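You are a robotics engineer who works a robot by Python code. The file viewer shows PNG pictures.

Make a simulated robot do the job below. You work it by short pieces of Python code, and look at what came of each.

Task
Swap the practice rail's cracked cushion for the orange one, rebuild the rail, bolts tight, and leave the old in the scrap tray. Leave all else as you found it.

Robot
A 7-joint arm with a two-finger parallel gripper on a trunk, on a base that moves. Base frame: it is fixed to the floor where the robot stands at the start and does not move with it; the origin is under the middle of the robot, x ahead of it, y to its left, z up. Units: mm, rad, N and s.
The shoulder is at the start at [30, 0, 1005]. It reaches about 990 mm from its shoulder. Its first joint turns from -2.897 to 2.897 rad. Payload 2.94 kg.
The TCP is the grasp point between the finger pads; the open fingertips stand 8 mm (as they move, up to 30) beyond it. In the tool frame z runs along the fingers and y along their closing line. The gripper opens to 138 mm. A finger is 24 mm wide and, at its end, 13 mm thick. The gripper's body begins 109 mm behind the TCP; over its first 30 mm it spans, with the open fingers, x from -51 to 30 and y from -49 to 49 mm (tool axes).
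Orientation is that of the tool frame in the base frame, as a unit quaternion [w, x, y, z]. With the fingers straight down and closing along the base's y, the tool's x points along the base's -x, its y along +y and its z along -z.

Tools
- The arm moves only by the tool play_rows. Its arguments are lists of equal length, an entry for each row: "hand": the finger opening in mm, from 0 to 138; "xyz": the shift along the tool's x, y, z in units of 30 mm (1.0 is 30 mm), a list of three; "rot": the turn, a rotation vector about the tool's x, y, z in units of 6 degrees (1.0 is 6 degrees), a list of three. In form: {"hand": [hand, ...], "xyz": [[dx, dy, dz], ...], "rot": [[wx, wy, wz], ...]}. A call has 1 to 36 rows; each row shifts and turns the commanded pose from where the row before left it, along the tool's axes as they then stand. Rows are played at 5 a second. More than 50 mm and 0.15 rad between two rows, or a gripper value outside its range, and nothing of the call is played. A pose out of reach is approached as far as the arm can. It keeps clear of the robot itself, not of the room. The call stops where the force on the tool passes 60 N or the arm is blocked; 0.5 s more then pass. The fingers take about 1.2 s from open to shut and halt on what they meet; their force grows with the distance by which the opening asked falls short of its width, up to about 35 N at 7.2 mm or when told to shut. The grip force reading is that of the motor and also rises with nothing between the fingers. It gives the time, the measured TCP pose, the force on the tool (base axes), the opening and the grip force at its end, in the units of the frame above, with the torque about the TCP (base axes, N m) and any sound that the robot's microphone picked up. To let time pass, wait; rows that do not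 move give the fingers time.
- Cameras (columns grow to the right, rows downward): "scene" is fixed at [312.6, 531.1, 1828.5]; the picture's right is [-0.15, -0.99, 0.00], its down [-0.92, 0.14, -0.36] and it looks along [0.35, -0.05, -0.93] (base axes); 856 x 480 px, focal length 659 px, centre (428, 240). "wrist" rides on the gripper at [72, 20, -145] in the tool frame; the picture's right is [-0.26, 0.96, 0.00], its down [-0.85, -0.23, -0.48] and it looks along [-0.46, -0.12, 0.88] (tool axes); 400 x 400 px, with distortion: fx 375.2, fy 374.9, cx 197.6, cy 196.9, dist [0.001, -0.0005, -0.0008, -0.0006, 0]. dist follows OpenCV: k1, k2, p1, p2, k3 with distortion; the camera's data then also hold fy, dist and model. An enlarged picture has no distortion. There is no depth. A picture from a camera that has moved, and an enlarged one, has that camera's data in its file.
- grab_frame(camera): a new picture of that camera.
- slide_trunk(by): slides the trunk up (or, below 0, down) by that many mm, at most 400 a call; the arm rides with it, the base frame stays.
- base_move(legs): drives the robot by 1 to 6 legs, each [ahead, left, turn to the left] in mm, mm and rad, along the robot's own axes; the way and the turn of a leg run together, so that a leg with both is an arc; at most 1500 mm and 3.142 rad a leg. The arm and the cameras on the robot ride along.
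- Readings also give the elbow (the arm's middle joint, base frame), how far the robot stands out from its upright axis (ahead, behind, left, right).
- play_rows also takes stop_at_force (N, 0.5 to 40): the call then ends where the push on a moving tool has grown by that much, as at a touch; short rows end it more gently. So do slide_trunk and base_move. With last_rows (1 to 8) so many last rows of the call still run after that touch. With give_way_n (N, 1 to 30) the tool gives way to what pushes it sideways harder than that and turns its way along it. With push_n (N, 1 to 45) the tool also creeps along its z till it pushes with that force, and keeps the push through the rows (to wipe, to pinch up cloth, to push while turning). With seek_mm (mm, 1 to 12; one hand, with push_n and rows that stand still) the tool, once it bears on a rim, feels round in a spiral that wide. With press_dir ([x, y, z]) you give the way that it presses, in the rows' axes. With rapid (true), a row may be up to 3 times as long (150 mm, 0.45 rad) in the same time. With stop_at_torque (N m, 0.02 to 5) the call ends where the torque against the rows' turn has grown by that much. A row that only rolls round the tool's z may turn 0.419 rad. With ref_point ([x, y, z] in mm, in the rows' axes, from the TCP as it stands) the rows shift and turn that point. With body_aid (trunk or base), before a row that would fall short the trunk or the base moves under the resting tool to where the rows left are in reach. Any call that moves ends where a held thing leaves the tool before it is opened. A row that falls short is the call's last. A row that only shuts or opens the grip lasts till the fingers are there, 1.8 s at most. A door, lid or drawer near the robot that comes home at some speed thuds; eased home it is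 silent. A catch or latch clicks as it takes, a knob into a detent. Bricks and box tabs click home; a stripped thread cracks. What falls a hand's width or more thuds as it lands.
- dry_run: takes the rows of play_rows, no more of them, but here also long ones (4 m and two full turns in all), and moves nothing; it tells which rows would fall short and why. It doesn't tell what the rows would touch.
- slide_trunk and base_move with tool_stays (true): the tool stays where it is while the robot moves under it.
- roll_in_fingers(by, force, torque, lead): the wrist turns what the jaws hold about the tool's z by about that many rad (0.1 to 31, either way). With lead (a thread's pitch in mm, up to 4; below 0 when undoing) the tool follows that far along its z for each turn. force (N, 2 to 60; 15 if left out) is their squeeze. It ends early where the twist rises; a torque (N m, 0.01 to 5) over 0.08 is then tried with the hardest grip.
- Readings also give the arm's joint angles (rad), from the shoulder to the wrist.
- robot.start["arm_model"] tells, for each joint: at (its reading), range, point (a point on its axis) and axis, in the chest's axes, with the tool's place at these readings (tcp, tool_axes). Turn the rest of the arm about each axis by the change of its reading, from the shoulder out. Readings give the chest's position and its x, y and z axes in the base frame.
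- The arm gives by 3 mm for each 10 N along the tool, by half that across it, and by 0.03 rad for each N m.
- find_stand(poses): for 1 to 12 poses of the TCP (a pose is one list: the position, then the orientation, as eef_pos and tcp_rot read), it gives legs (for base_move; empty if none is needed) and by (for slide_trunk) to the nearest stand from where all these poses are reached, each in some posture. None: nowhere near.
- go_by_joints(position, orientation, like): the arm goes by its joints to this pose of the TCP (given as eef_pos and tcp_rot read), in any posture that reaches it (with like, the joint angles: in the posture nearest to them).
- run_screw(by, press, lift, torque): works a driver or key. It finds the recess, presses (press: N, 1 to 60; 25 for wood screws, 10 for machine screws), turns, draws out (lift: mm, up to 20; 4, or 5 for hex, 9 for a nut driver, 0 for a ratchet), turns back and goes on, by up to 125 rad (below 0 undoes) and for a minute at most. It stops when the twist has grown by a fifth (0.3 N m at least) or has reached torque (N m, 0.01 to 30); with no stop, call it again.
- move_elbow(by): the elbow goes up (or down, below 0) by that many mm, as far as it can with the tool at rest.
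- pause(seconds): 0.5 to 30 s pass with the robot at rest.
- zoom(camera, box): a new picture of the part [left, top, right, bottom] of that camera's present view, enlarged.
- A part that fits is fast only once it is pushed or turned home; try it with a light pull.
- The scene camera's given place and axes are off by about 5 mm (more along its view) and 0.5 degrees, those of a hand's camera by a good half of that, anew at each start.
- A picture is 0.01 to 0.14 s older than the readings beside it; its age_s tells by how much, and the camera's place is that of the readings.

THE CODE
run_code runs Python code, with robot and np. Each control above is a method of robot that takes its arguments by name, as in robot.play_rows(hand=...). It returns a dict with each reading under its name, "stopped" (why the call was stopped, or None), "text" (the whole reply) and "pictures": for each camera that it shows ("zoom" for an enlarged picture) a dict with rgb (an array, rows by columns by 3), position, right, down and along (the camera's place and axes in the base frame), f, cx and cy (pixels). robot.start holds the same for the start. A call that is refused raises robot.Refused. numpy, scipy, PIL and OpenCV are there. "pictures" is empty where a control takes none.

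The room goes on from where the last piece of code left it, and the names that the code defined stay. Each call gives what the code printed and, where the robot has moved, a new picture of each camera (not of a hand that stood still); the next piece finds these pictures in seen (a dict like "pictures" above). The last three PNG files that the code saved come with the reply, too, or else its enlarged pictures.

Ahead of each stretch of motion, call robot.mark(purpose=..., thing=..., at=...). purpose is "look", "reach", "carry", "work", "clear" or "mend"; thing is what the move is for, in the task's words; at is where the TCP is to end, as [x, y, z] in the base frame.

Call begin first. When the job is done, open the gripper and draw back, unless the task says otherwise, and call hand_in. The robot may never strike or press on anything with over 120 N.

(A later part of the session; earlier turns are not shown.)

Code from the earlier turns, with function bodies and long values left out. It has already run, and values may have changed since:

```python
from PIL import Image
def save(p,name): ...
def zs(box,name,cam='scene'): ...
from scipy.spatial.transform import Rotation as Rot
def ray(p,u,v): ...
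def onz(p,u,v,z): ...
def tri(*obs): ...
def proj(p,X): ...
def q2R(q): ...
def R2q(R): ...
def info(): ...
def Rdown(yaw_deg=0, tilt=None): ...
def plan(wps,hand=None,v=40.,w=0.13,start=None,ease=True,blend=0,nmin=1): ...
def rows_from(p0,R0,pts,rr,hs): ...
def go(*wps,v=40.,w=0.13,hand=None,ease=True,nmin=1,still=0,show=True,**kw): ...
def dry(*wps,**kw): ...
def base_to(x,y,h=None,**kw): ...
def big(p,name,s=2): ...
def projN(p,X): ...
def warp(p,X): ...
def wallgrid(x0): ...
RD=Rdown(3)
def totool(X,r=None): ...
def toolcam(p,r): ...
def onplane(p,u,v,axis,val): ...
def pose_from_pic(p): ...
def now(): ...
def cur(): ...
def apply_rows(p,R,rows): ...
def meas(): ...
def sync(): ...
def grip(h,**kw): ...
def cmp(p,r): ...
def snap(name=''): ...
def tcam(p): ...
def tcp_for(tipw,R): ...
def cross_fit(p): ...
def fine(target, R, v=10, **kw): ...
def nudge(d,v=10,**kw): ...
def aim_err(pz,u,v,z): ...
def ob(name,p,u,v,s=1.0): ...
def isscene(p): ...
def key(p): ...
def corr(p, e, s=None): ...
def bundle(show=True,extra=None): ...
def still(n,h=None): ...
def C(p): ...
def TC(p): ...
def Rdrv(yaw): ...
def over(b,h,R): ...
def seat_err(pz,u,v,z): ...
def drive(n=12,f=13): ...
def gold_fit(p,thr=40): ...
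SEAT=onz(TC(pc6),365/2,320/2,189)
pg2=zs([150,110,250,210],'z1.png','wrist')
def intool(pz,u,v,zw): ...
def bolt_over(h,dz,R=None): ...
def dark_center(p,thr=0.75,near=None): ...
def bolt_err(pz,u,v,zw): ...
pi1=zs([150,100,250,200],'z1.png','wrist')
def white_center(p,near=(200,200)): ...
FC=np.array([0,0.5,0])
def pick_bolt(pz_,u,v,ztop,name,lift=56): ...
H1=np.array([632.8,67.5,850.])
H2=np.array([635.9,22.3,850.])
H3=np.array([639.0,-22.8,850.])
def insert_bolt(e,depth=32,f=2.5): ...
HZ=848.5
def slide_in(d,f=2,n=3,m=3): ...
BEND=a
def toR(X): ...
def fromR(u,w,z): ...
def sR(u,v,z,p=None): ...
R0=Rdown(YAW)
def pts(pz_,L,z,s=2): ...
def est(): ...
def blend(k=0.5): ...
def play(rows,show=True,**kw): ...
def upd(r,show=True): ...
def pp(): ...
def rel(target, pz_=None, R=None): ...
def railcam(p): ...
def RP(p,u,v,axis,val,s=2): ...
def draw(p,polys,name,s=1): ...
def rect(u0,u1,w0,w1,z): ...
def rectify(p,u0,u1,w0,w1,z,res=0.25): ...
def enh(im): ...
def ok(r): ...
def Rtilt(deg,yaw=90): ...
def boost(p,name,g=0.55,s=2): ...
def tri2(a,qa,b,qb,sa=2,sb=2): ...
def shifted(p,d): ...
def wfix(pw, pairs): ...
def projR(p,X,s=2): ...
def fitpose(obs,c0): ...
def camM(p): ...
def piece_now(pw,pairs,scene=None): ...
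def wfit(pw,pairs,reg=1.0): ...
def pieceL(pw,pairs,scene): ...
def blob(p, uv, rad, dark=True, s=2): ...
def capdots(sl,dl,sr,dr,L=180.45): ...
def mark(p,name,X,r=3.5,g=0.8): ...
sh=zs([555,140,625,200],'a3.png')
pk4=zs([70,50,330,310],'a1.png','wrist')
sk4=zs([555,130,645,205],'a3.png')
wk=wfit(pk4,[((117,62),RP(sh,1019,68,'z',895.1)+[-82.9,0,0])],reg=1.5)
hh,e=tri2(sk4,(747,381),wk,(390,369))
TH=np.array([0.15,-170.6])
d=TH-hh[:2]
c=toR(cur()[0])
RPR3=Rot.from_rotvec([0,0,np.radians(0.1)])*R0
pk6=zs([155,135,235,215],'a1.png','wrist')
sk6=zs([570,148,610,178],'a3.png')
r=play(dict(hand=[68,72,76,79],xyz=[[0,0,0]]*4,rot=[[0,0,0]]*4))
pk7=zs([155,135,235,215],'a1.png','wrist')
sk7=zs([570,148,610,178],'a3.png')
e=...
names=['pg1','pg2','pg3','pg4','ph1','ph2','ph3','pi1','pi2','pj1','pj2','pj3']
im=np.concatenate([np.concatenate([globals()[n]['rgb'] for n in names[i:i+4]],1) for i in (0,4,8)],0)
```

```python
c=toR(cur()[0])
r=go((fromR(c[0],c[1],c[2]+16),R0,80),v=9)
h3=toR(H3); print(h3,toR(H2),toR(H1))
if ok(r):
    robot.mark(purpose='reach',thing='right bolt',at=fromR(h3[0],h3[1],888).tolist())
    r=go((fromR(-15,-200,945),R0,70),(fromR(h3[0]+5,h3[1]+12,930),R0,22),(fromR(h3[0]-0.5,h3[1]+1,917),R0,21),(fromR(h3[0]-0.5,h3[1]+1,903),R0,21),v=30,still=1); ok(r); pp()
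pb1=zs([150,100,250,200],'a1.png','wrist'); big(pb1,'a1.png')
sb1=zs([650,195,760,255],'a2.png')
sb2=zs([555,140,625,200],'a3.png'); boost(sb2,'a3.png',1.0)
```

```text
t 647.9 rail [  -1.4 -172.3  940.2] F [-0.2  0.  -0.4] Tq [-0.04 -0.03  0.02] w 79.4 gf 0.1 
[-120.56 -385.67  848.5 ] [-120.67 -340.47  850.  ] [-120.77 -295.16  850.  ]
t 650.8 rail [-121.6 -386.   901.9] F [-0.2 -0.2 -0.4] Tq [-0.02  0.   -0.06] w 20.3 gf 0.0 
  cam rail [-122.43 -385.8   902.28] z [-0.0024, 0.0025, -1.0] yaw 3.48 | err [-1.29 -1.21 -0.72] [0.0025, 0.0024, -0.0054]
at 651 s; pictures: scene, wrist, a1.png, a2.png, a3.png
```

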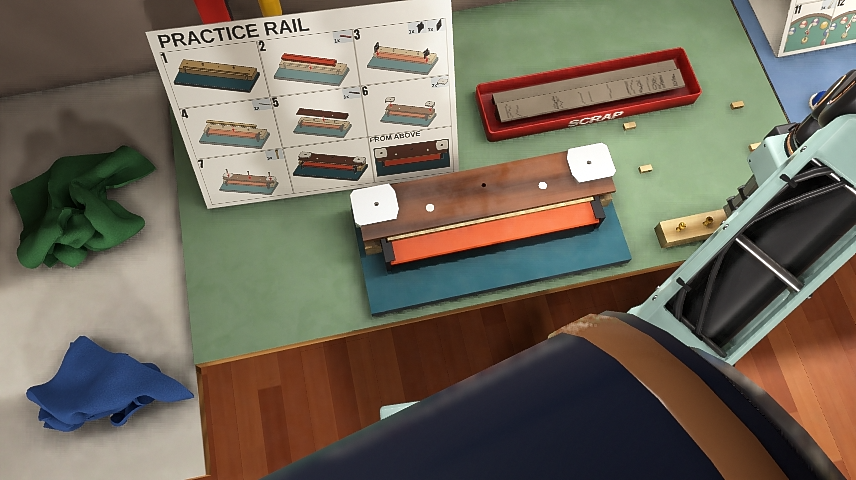

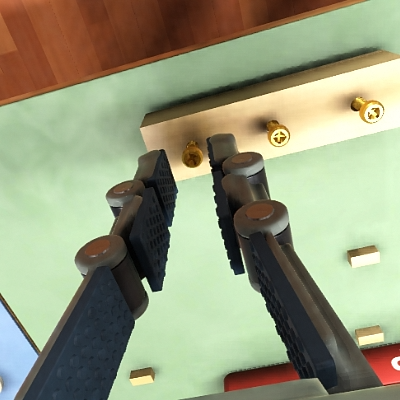

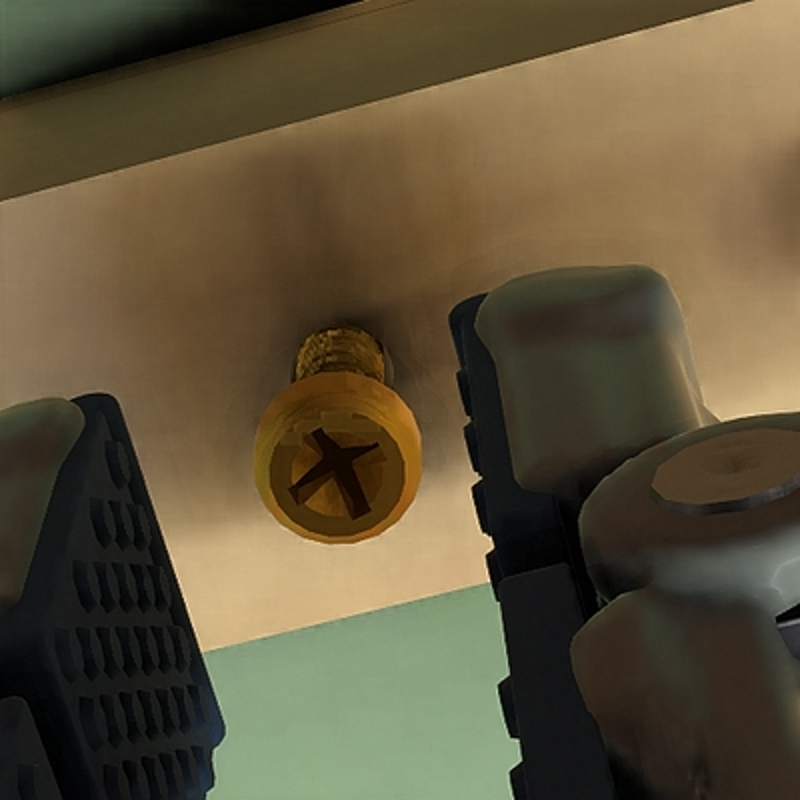

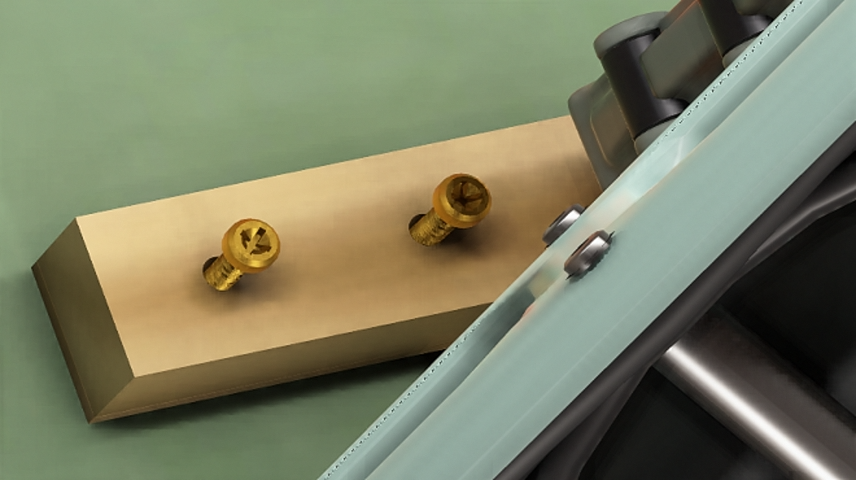

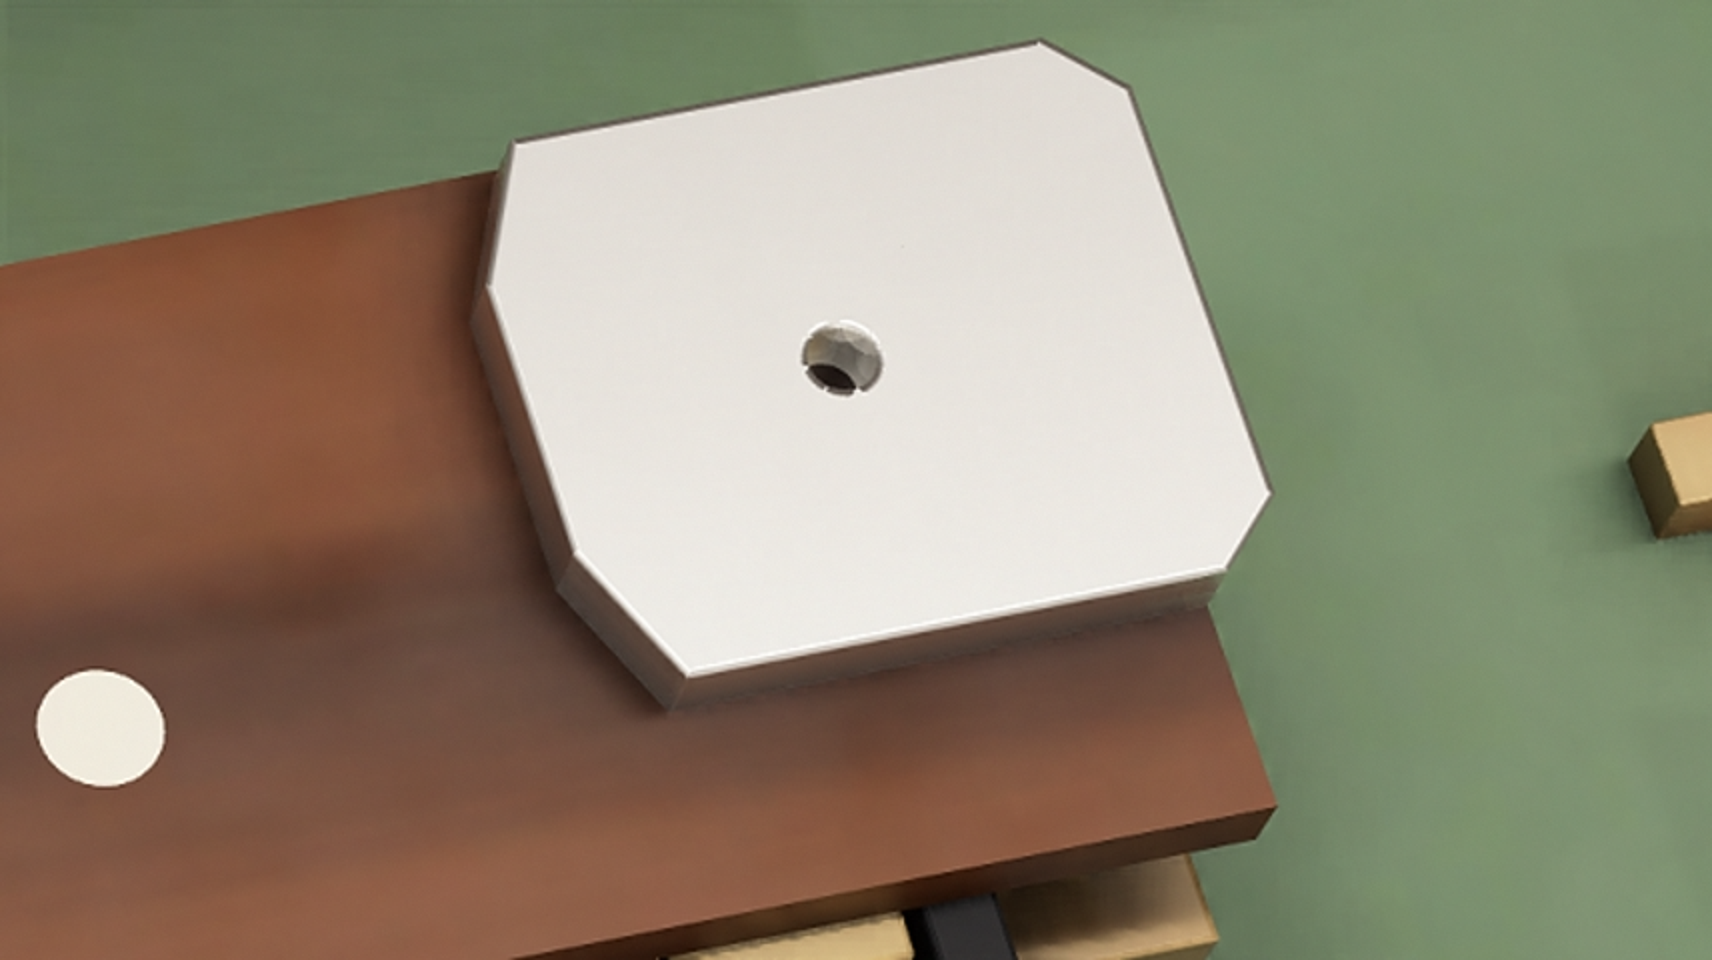

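```python
def head_by_size(p,u,v,dpx,D=10.5):
    q=C(p); o,d=ray(q,u/2,v/2); dep=q['f']*D/(dpx/2); return toR(o+d*dep/(d@q['along']))
print(head_by_size(pb1,338,460,168), pts(pb1,[(337,474)],868), pts(pb1,[(343,370)],848.5))
print('prev',head_by_size(pg2,294,484,176),head_by_size(pi1,330,444,166))
```

```text
[-124.7  -384.    872.55] [[-122.   -384.87  868.  ]] [[-121.72 -384.78  848.5 ]]
prev [ -0.98 171.93 912.39] [ -2.41   1.91 907.43]
at 651 s; pictures: none, as the robot has not moved
```

```python
def pick_bolt2(p,u,v,name,ztop=868.,deep=19.9):
    bt=intool(p,u/2,v/2,ztop); print('in tool',bt)
    c,Rc=cur(); d=Rc.apply([bt[0],bt[1]-FC[1],bt[2]-deep])
    r=go((c+d*[1,1,0.4],Rc,20),(c+d,Rc,18),v=5,stop_at_force=3)
    if not ok(r): return r
    z1=zs([150,100,250,200],'a1.png','wrist'); big(z1,'a1.png'); return r
r=pick_bolt2(pb1,337,474,'right bolt'); pp()
```

```text
in tool [-0.5   0.84 34.29]
t 652.3 rail [-120.  -386.4  887.8] F [0.1 0.7 0. ] Tq [0.01 0.   0.02] w 18.1 gf 0.1 
  cam rail [-121.04 -387.22  888.04] z [0.0008, 0.0013, -1.0] yaw 3.52 | err [-0.29 -2.92 -0.57] [0.0013, -0.0008, -0.0047]
at 652 s; pictures: scene, wrist, a1.png
```

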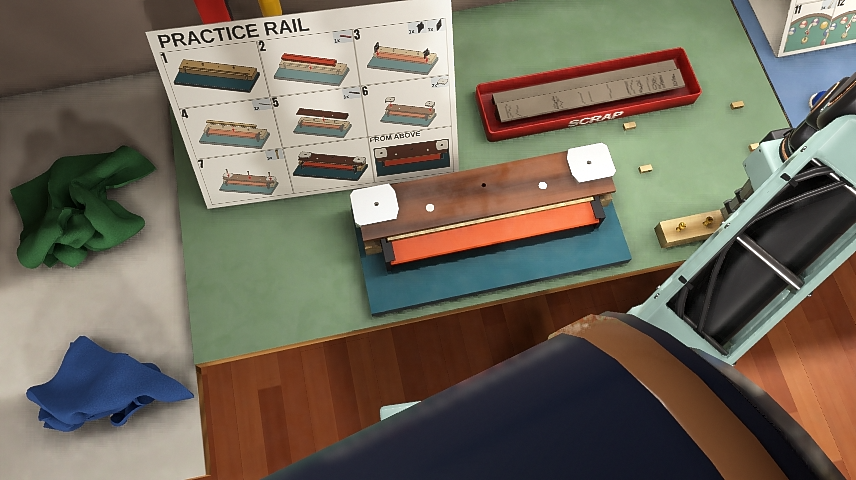

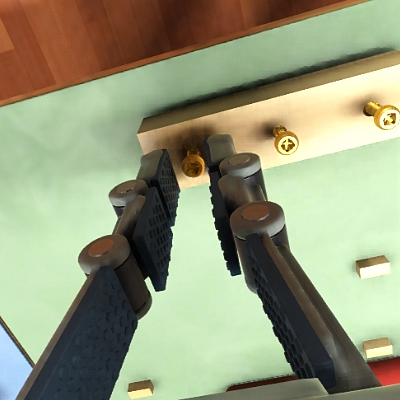

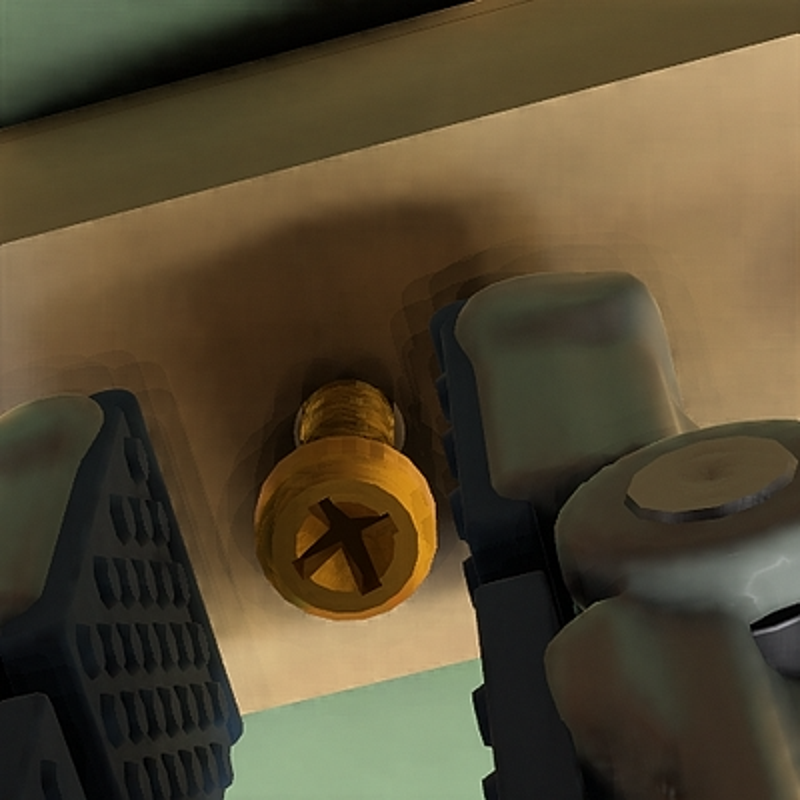

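```python
def close_on(dy,dx=0):
    r=play(dict(hand=[15,12.5,4],xyz=[[dx*0.6/30,dy*0.6/30,0],[dx*0.4/30,dy*0.4/30,0],[0,0,0]],rot=[[0,0,0]]*3))
    if r['gripper_force']<15: r=play(still(2))
    return r
r=close_on(0.9)
pb2=zs([150,100,250,200],'a1.png','wrist'); big(pb2,'a1.png')
if ok(r) and 8<r['width']<12:
    robot.mark(purpose='carry',thing='right bolt into its hole',at=fromR(0.2,-170.6,932).tolist())
    r=nudge([0,0,32],v=5,stop_at_force=6); pp()
    pb3=zs([150,100,250,200],'a2.png','wrist'); big(pb3,'a2.png')
```

```text
t 653.4 rail [-119.9 -384.3  887.5] F [ 0.5 -0.7 -0.1] Tq [-0.02  0.   -0.01] w 10.1 gf 27.7 
t 655.4 rail [-120.5 -384.8  919.4] F [-0.5  0.   0.2] Tq [-0.02 -0.01 -0.01] w 10.1 gf 27.1 
  cam rail [-120.52 -385.52  920.3 ] z [0.0013, -0.0003, -1.0] yaw 3.65 | err [ 0.17 -2.08 -0.32] [-0.0003, -0.0013, -0.0025]
at 655 s; pictures: scene, wrist, a1.png, a2.png
```

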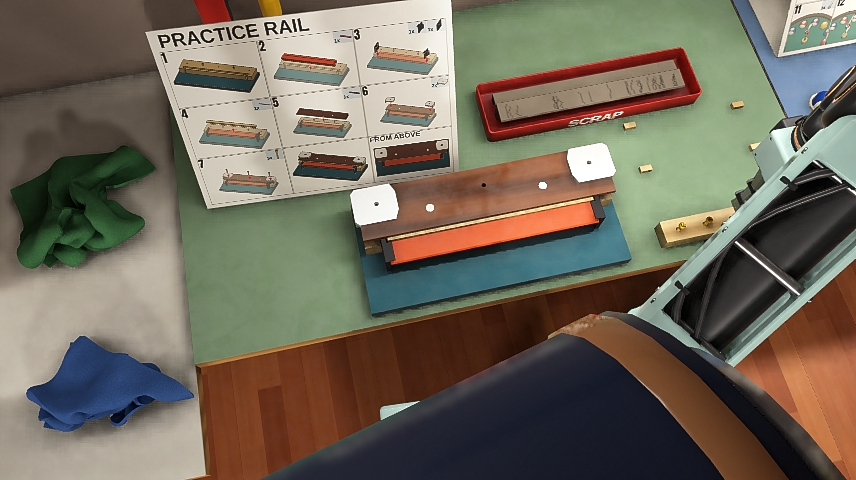

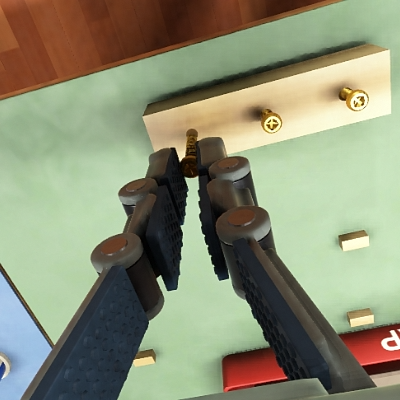

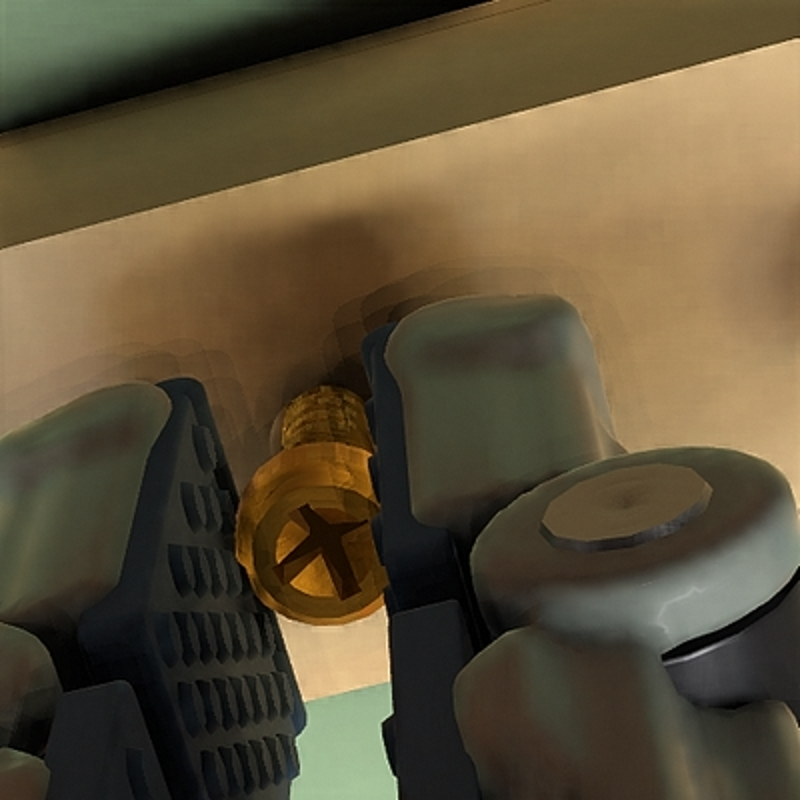

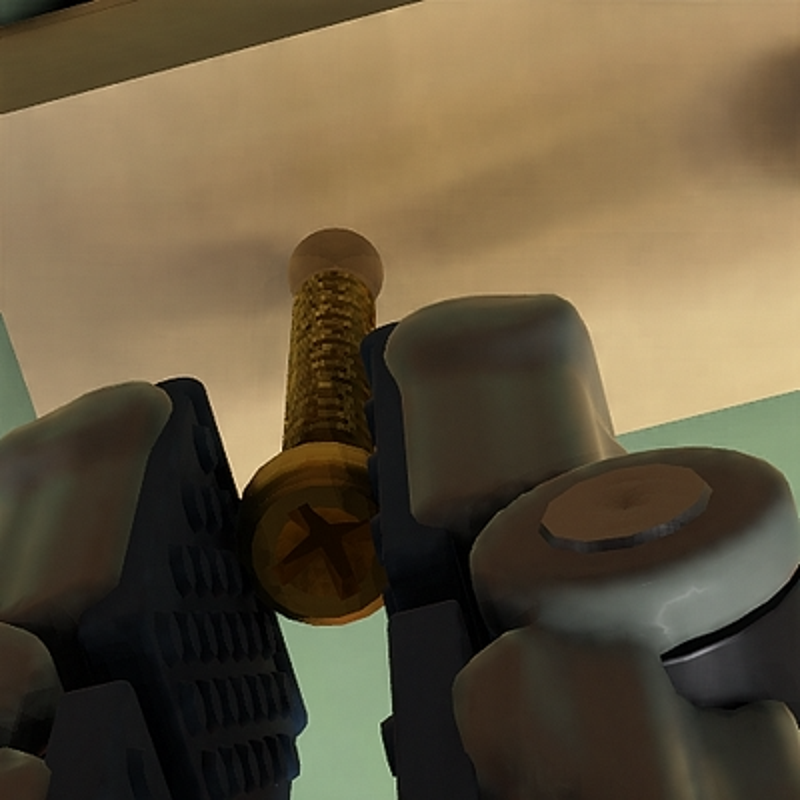

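```python
PH_R=RP(sb2,842,358,'z',903.2); print(PH_R)
c=toR(cur()[0])
r=go((fromR(c[0],c[1],955),R0),(fromR(-110,-365,982),R0),(fromR(-5,-182,988),R0),(fromR(-0.3,-169.5,984),R0),(fromR(-0.3,-169.5,973),R0),v=22,still=1); ok(r); pp()
pb4=zs([165,108,225,168],'a2.png','wrist'); big(pb4,'a2.png')
sb4=zs([570,135,620,175],'a3.png'); boost(sb4,'a3.png',0.9)
```

```text
[  -0.04 -170.55  903.2 ]
t 659.0 rail [   1.2 -171.7  973.3] F [0.4 0.1 0.7] Tq [-0.03 -0.01 -0.03] w 10.1 gf 27.8 
  cam rail [  -2.16 -172.47  971.94] z [0.0024, 0.0023, -1.0] yaw 3.51 | err [-1.66 -3.08 -1.06] [0.0023, -0.0024, -0.0049]
at 659 s; pictures: scene, wrist, a2.png, a3.png
```

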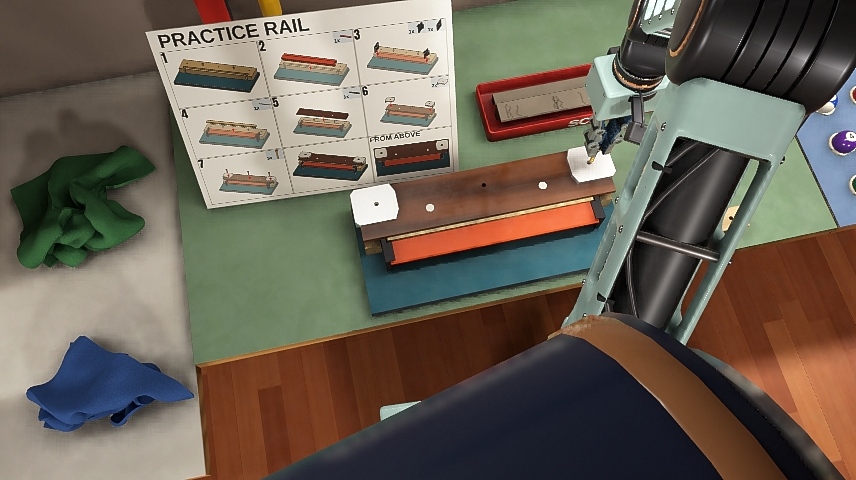

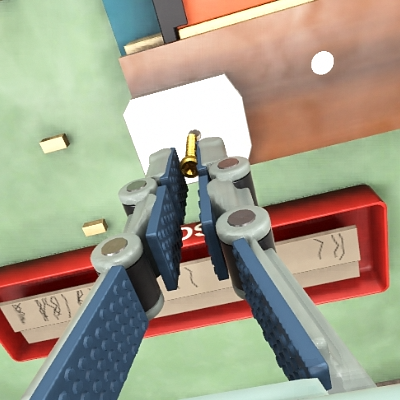

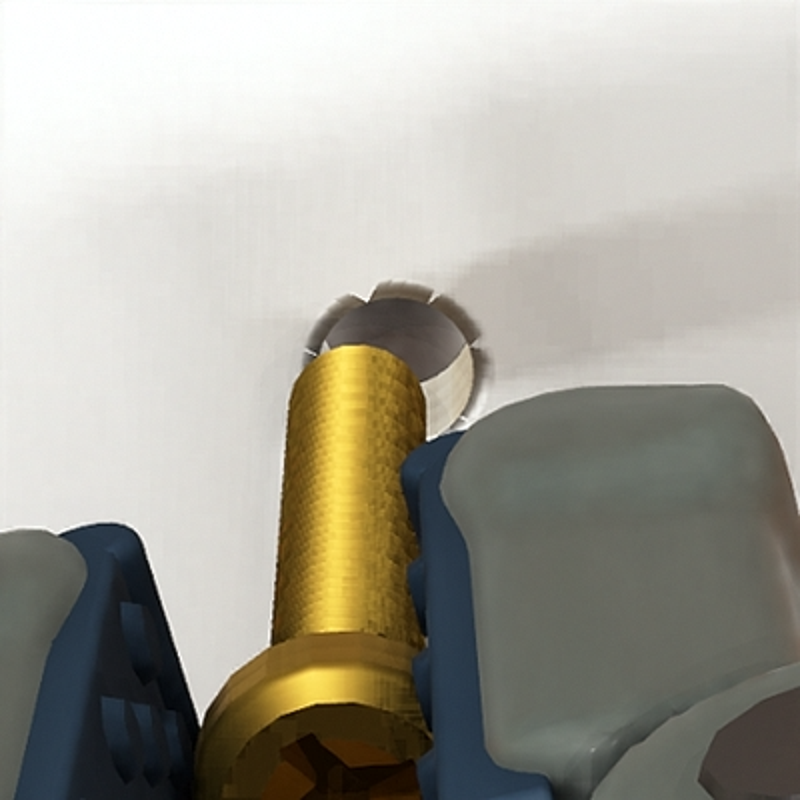

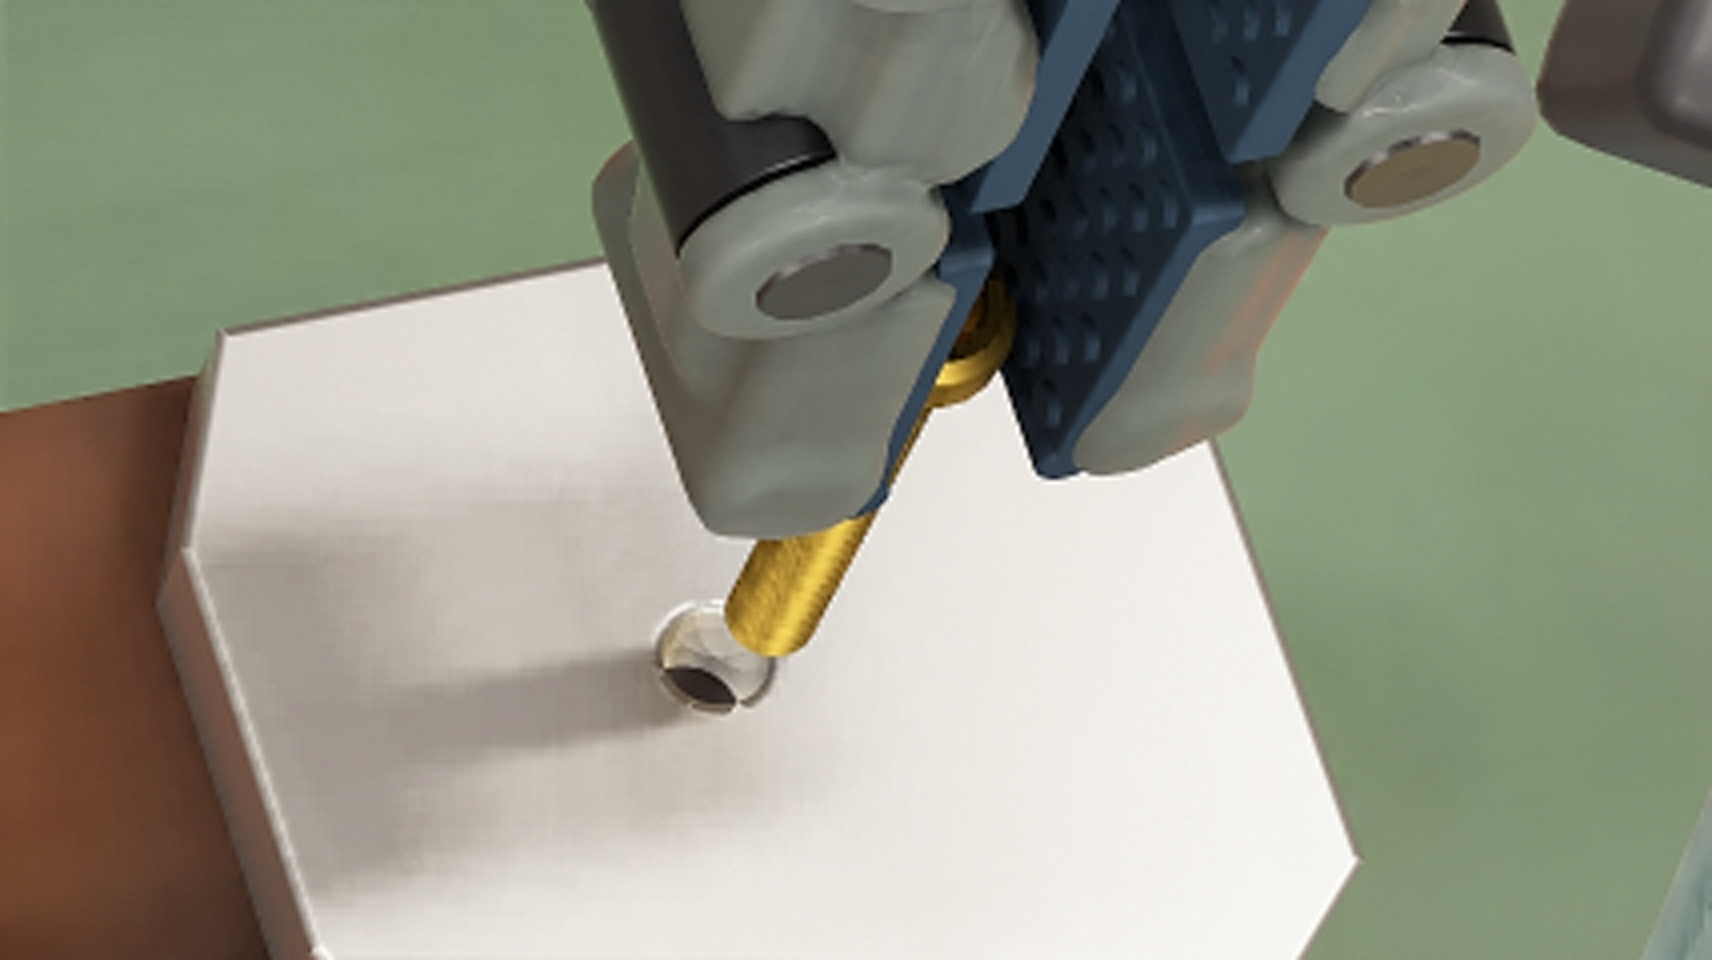

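```python
def end_off(pw,hw,ew,ps,hs,es,zh):
    H=RP(ps,*hs,'z',zh); w_=shifted(pw,wfix2(pw,hw,H)); E,e=tri2(ps,es,w_,ew); print('hole',H,'end',E,'miss',e,'need',H-E); return H-E
def wfix2(pw,uv,X):
    o,d=ray(C(pw),uv[0]/2,uv[1]/2); d=d/np.linalg.norm(d); v=fromR(*X)-o; return v-d*(v@d)
nd=end_off(pb4,(399,367),(357,408),sb4,(715,658),(769,616),903.2)
```

```text
hole [  -0.11 -170.53  903.2 ] end [  -1.24 -172.05  910.57] miss 0.05 need [ 1.13  1.52 -7.37]
at 659 s; pictures: none, as the robot has not moved
```

```python
c=toR(cur()[0])
r=go((fromR(c[0]+0.7,c[1]+1.0,c[2]-2),R0),(fromR(c[0]+0.7,c[1]+1.0,c[2]-5.5),R0),v=1.5,ease=False,stop_at_force=2.5); ok(r)
pb5=zs([165,108,225,168],'a2.png','wrist'); big(pb5,'a2.png')
sb5=zs([570,135,620,175],'a3.png'); boost(sb5,'a3.png',0.9)
```

```text
t 660.1 rail [   1.8 -171.5  967.2] F [-0.2 -0.5  0. ] Tq [0.02 0.02 0.04] w 10.1 gf 27.1
at 660 s; pictures: scene, wrist, a2.png, a3.png
```

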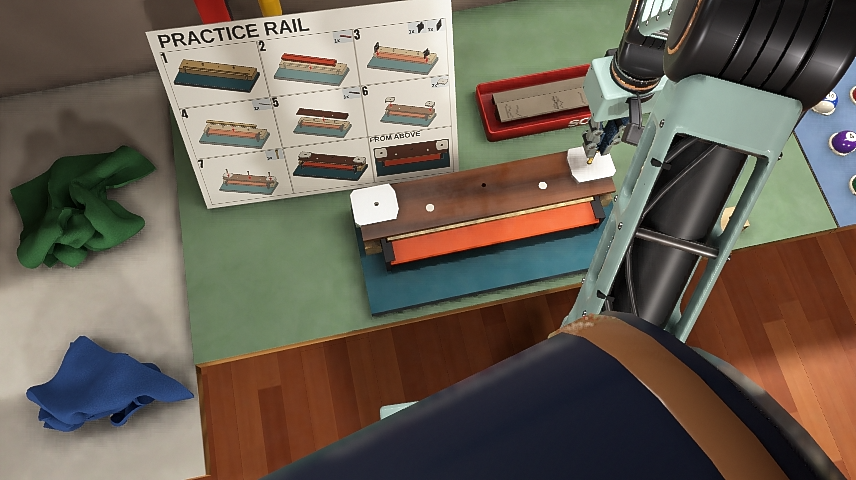

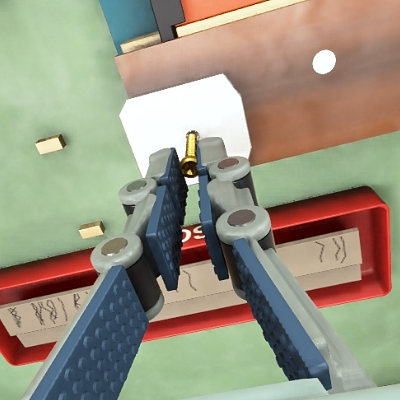

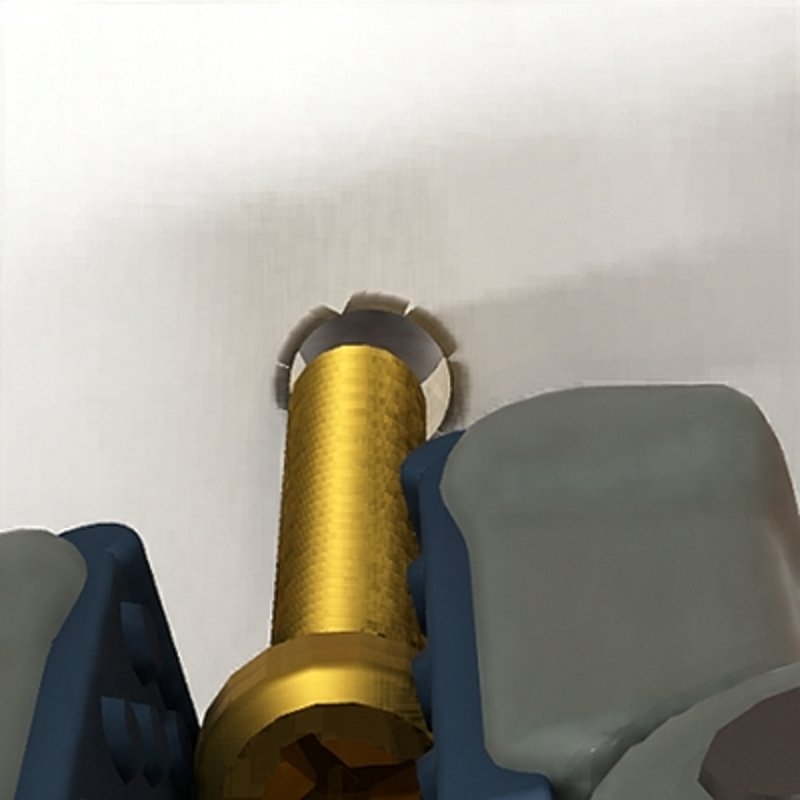

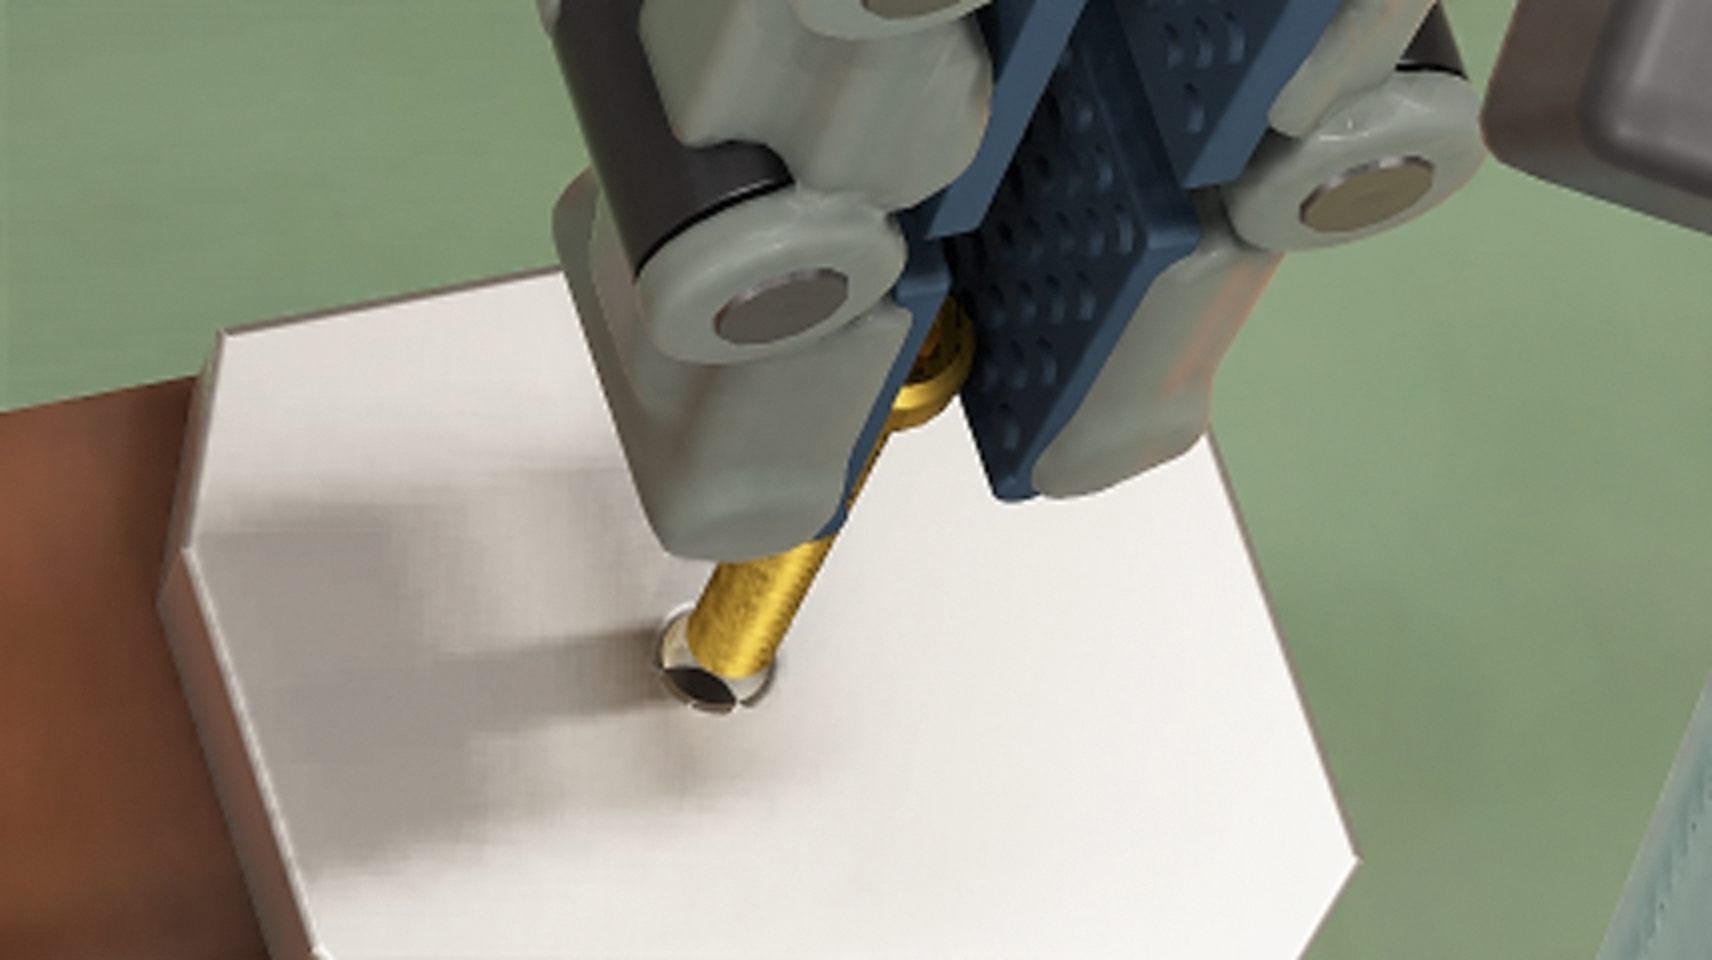

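```python
nd=end_off(pb5,(372,383),(357,408),sb5,(715,658),(731,638),903.2)
c=toR(cur()[0]); k=0.8
r=go((fromR(c[0]+k*nd[0],c[1]+k*nd[1],c[2]-1),R0),(fromR(c[0]+k*nd[0],c[1]+k*nd[1],c[2]+nd[2]-4),R0),v=1.3,ease=False,stop_at_force=2); ok(r)
pb6=zs([165,108,225,168],'a2.png','wrist'); big(pb6,'a2.png')
sb6=zs([570,135,620,175],'a3.png'); boost(sb6,'a3.png',0.9)
```

```text
hole [  -0.11 -170.53  903.2 ] end [   0.17 -171.24  905.17] miss 0.05 need [-0.28  0.71 -1.97]
t 661.5 rail [   1.1 -171.5  960.6] F [-0.3 -0.3 -0.1] Tq [0.01 0.   0.  ] w 10.1 gf 27.6
at 662 s; pictures: scene, wrist, a2.png, a3.png
```

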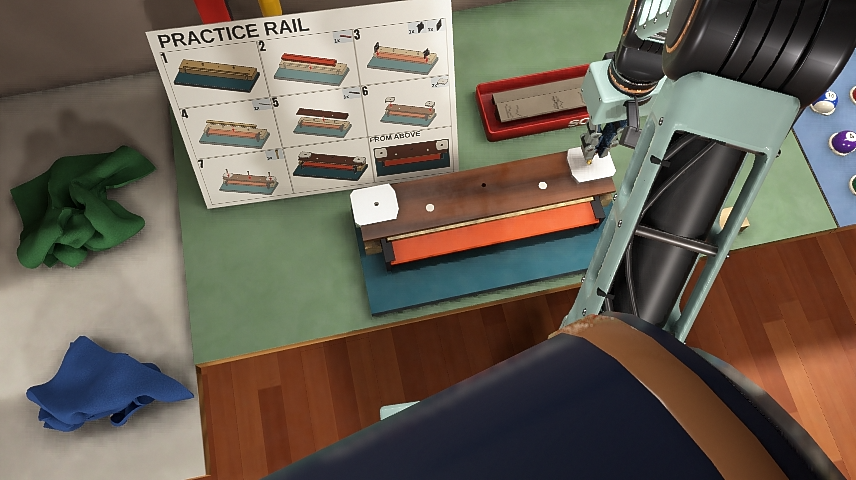

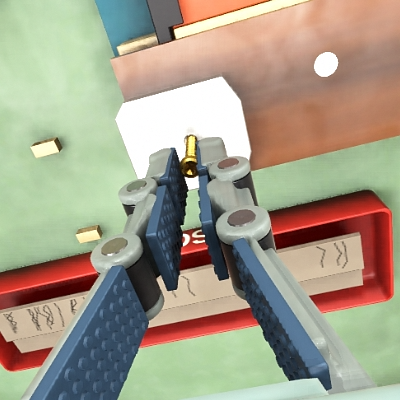

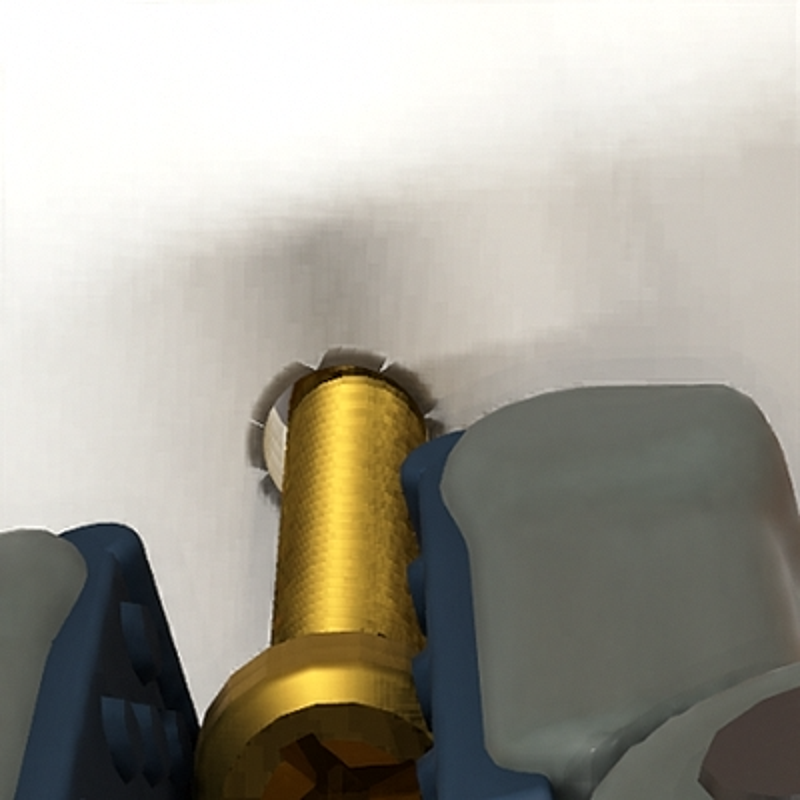

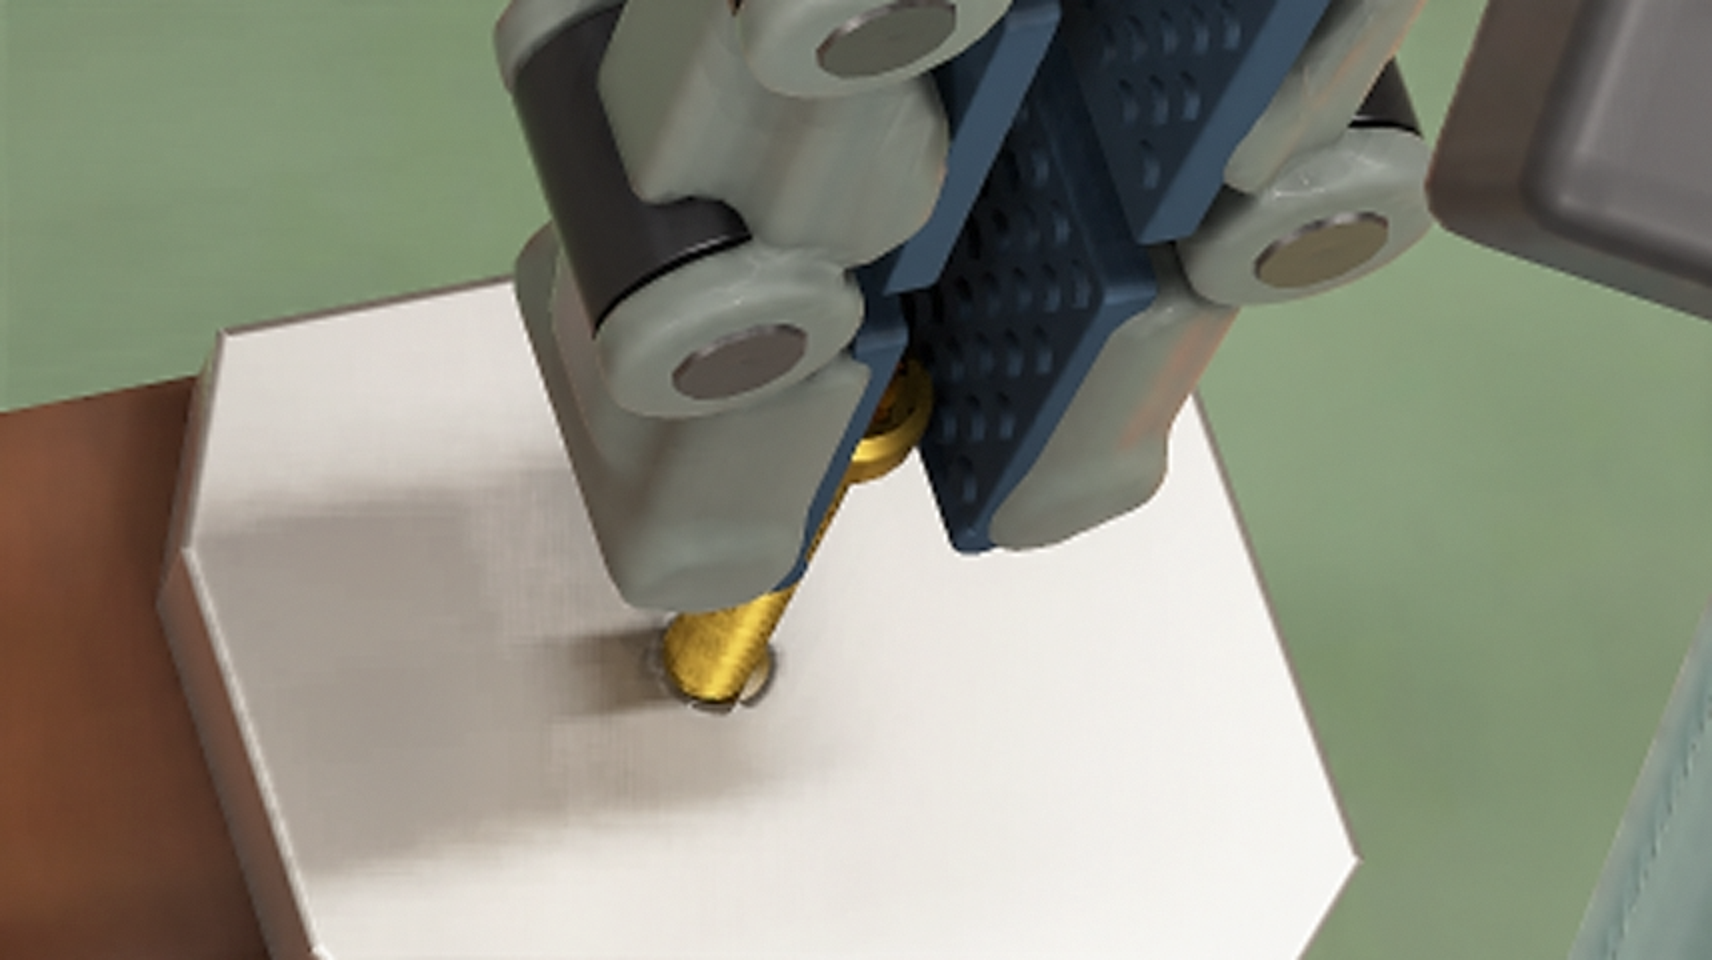

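```python
c=toR(cur()[0]); print(c)
r=go((fromR(c[0]+0.3,c[1]-0.2,c[2]-3),R0),(fromR(c[0]+0.3,c[1]-0.2,929),R0),v=2.5,ease=False,stop_at_force=2.5); ok(r); pp()
pb7=zs([150,100,250,200],'a2.png','wrist'); big(pb7,'a2.png')
sb7=zs([570,135,620,175],'a3.png'); boost(sb7,'a3.png',0.9)
```

```text
[   0.18 -167.93  961.53]
t 665.0 rail [   1.7 -171.3  931.6] F [-0.7  0.9  0.7] Tq [ 0.03 -0.02 -0.04] w 10.1 gf 27.2 stopped in row 14: the force on the tool changed by as much as was asked
!!! stopped in row 14: the force on the tool changed by as much as was asked; the commanded pose now lies on the row's line, as far along as the tool got
  cam rail [  -0.29 -170.31  931.31] z [0.0004, 0.0015, -1.0] yaw 3.51 | err [-0.62 -2.22 -0.15] [0.0015, -0.0004, -0.0048]
at 665 s; pictures: scene, wrist, a2.png, a3.png
```

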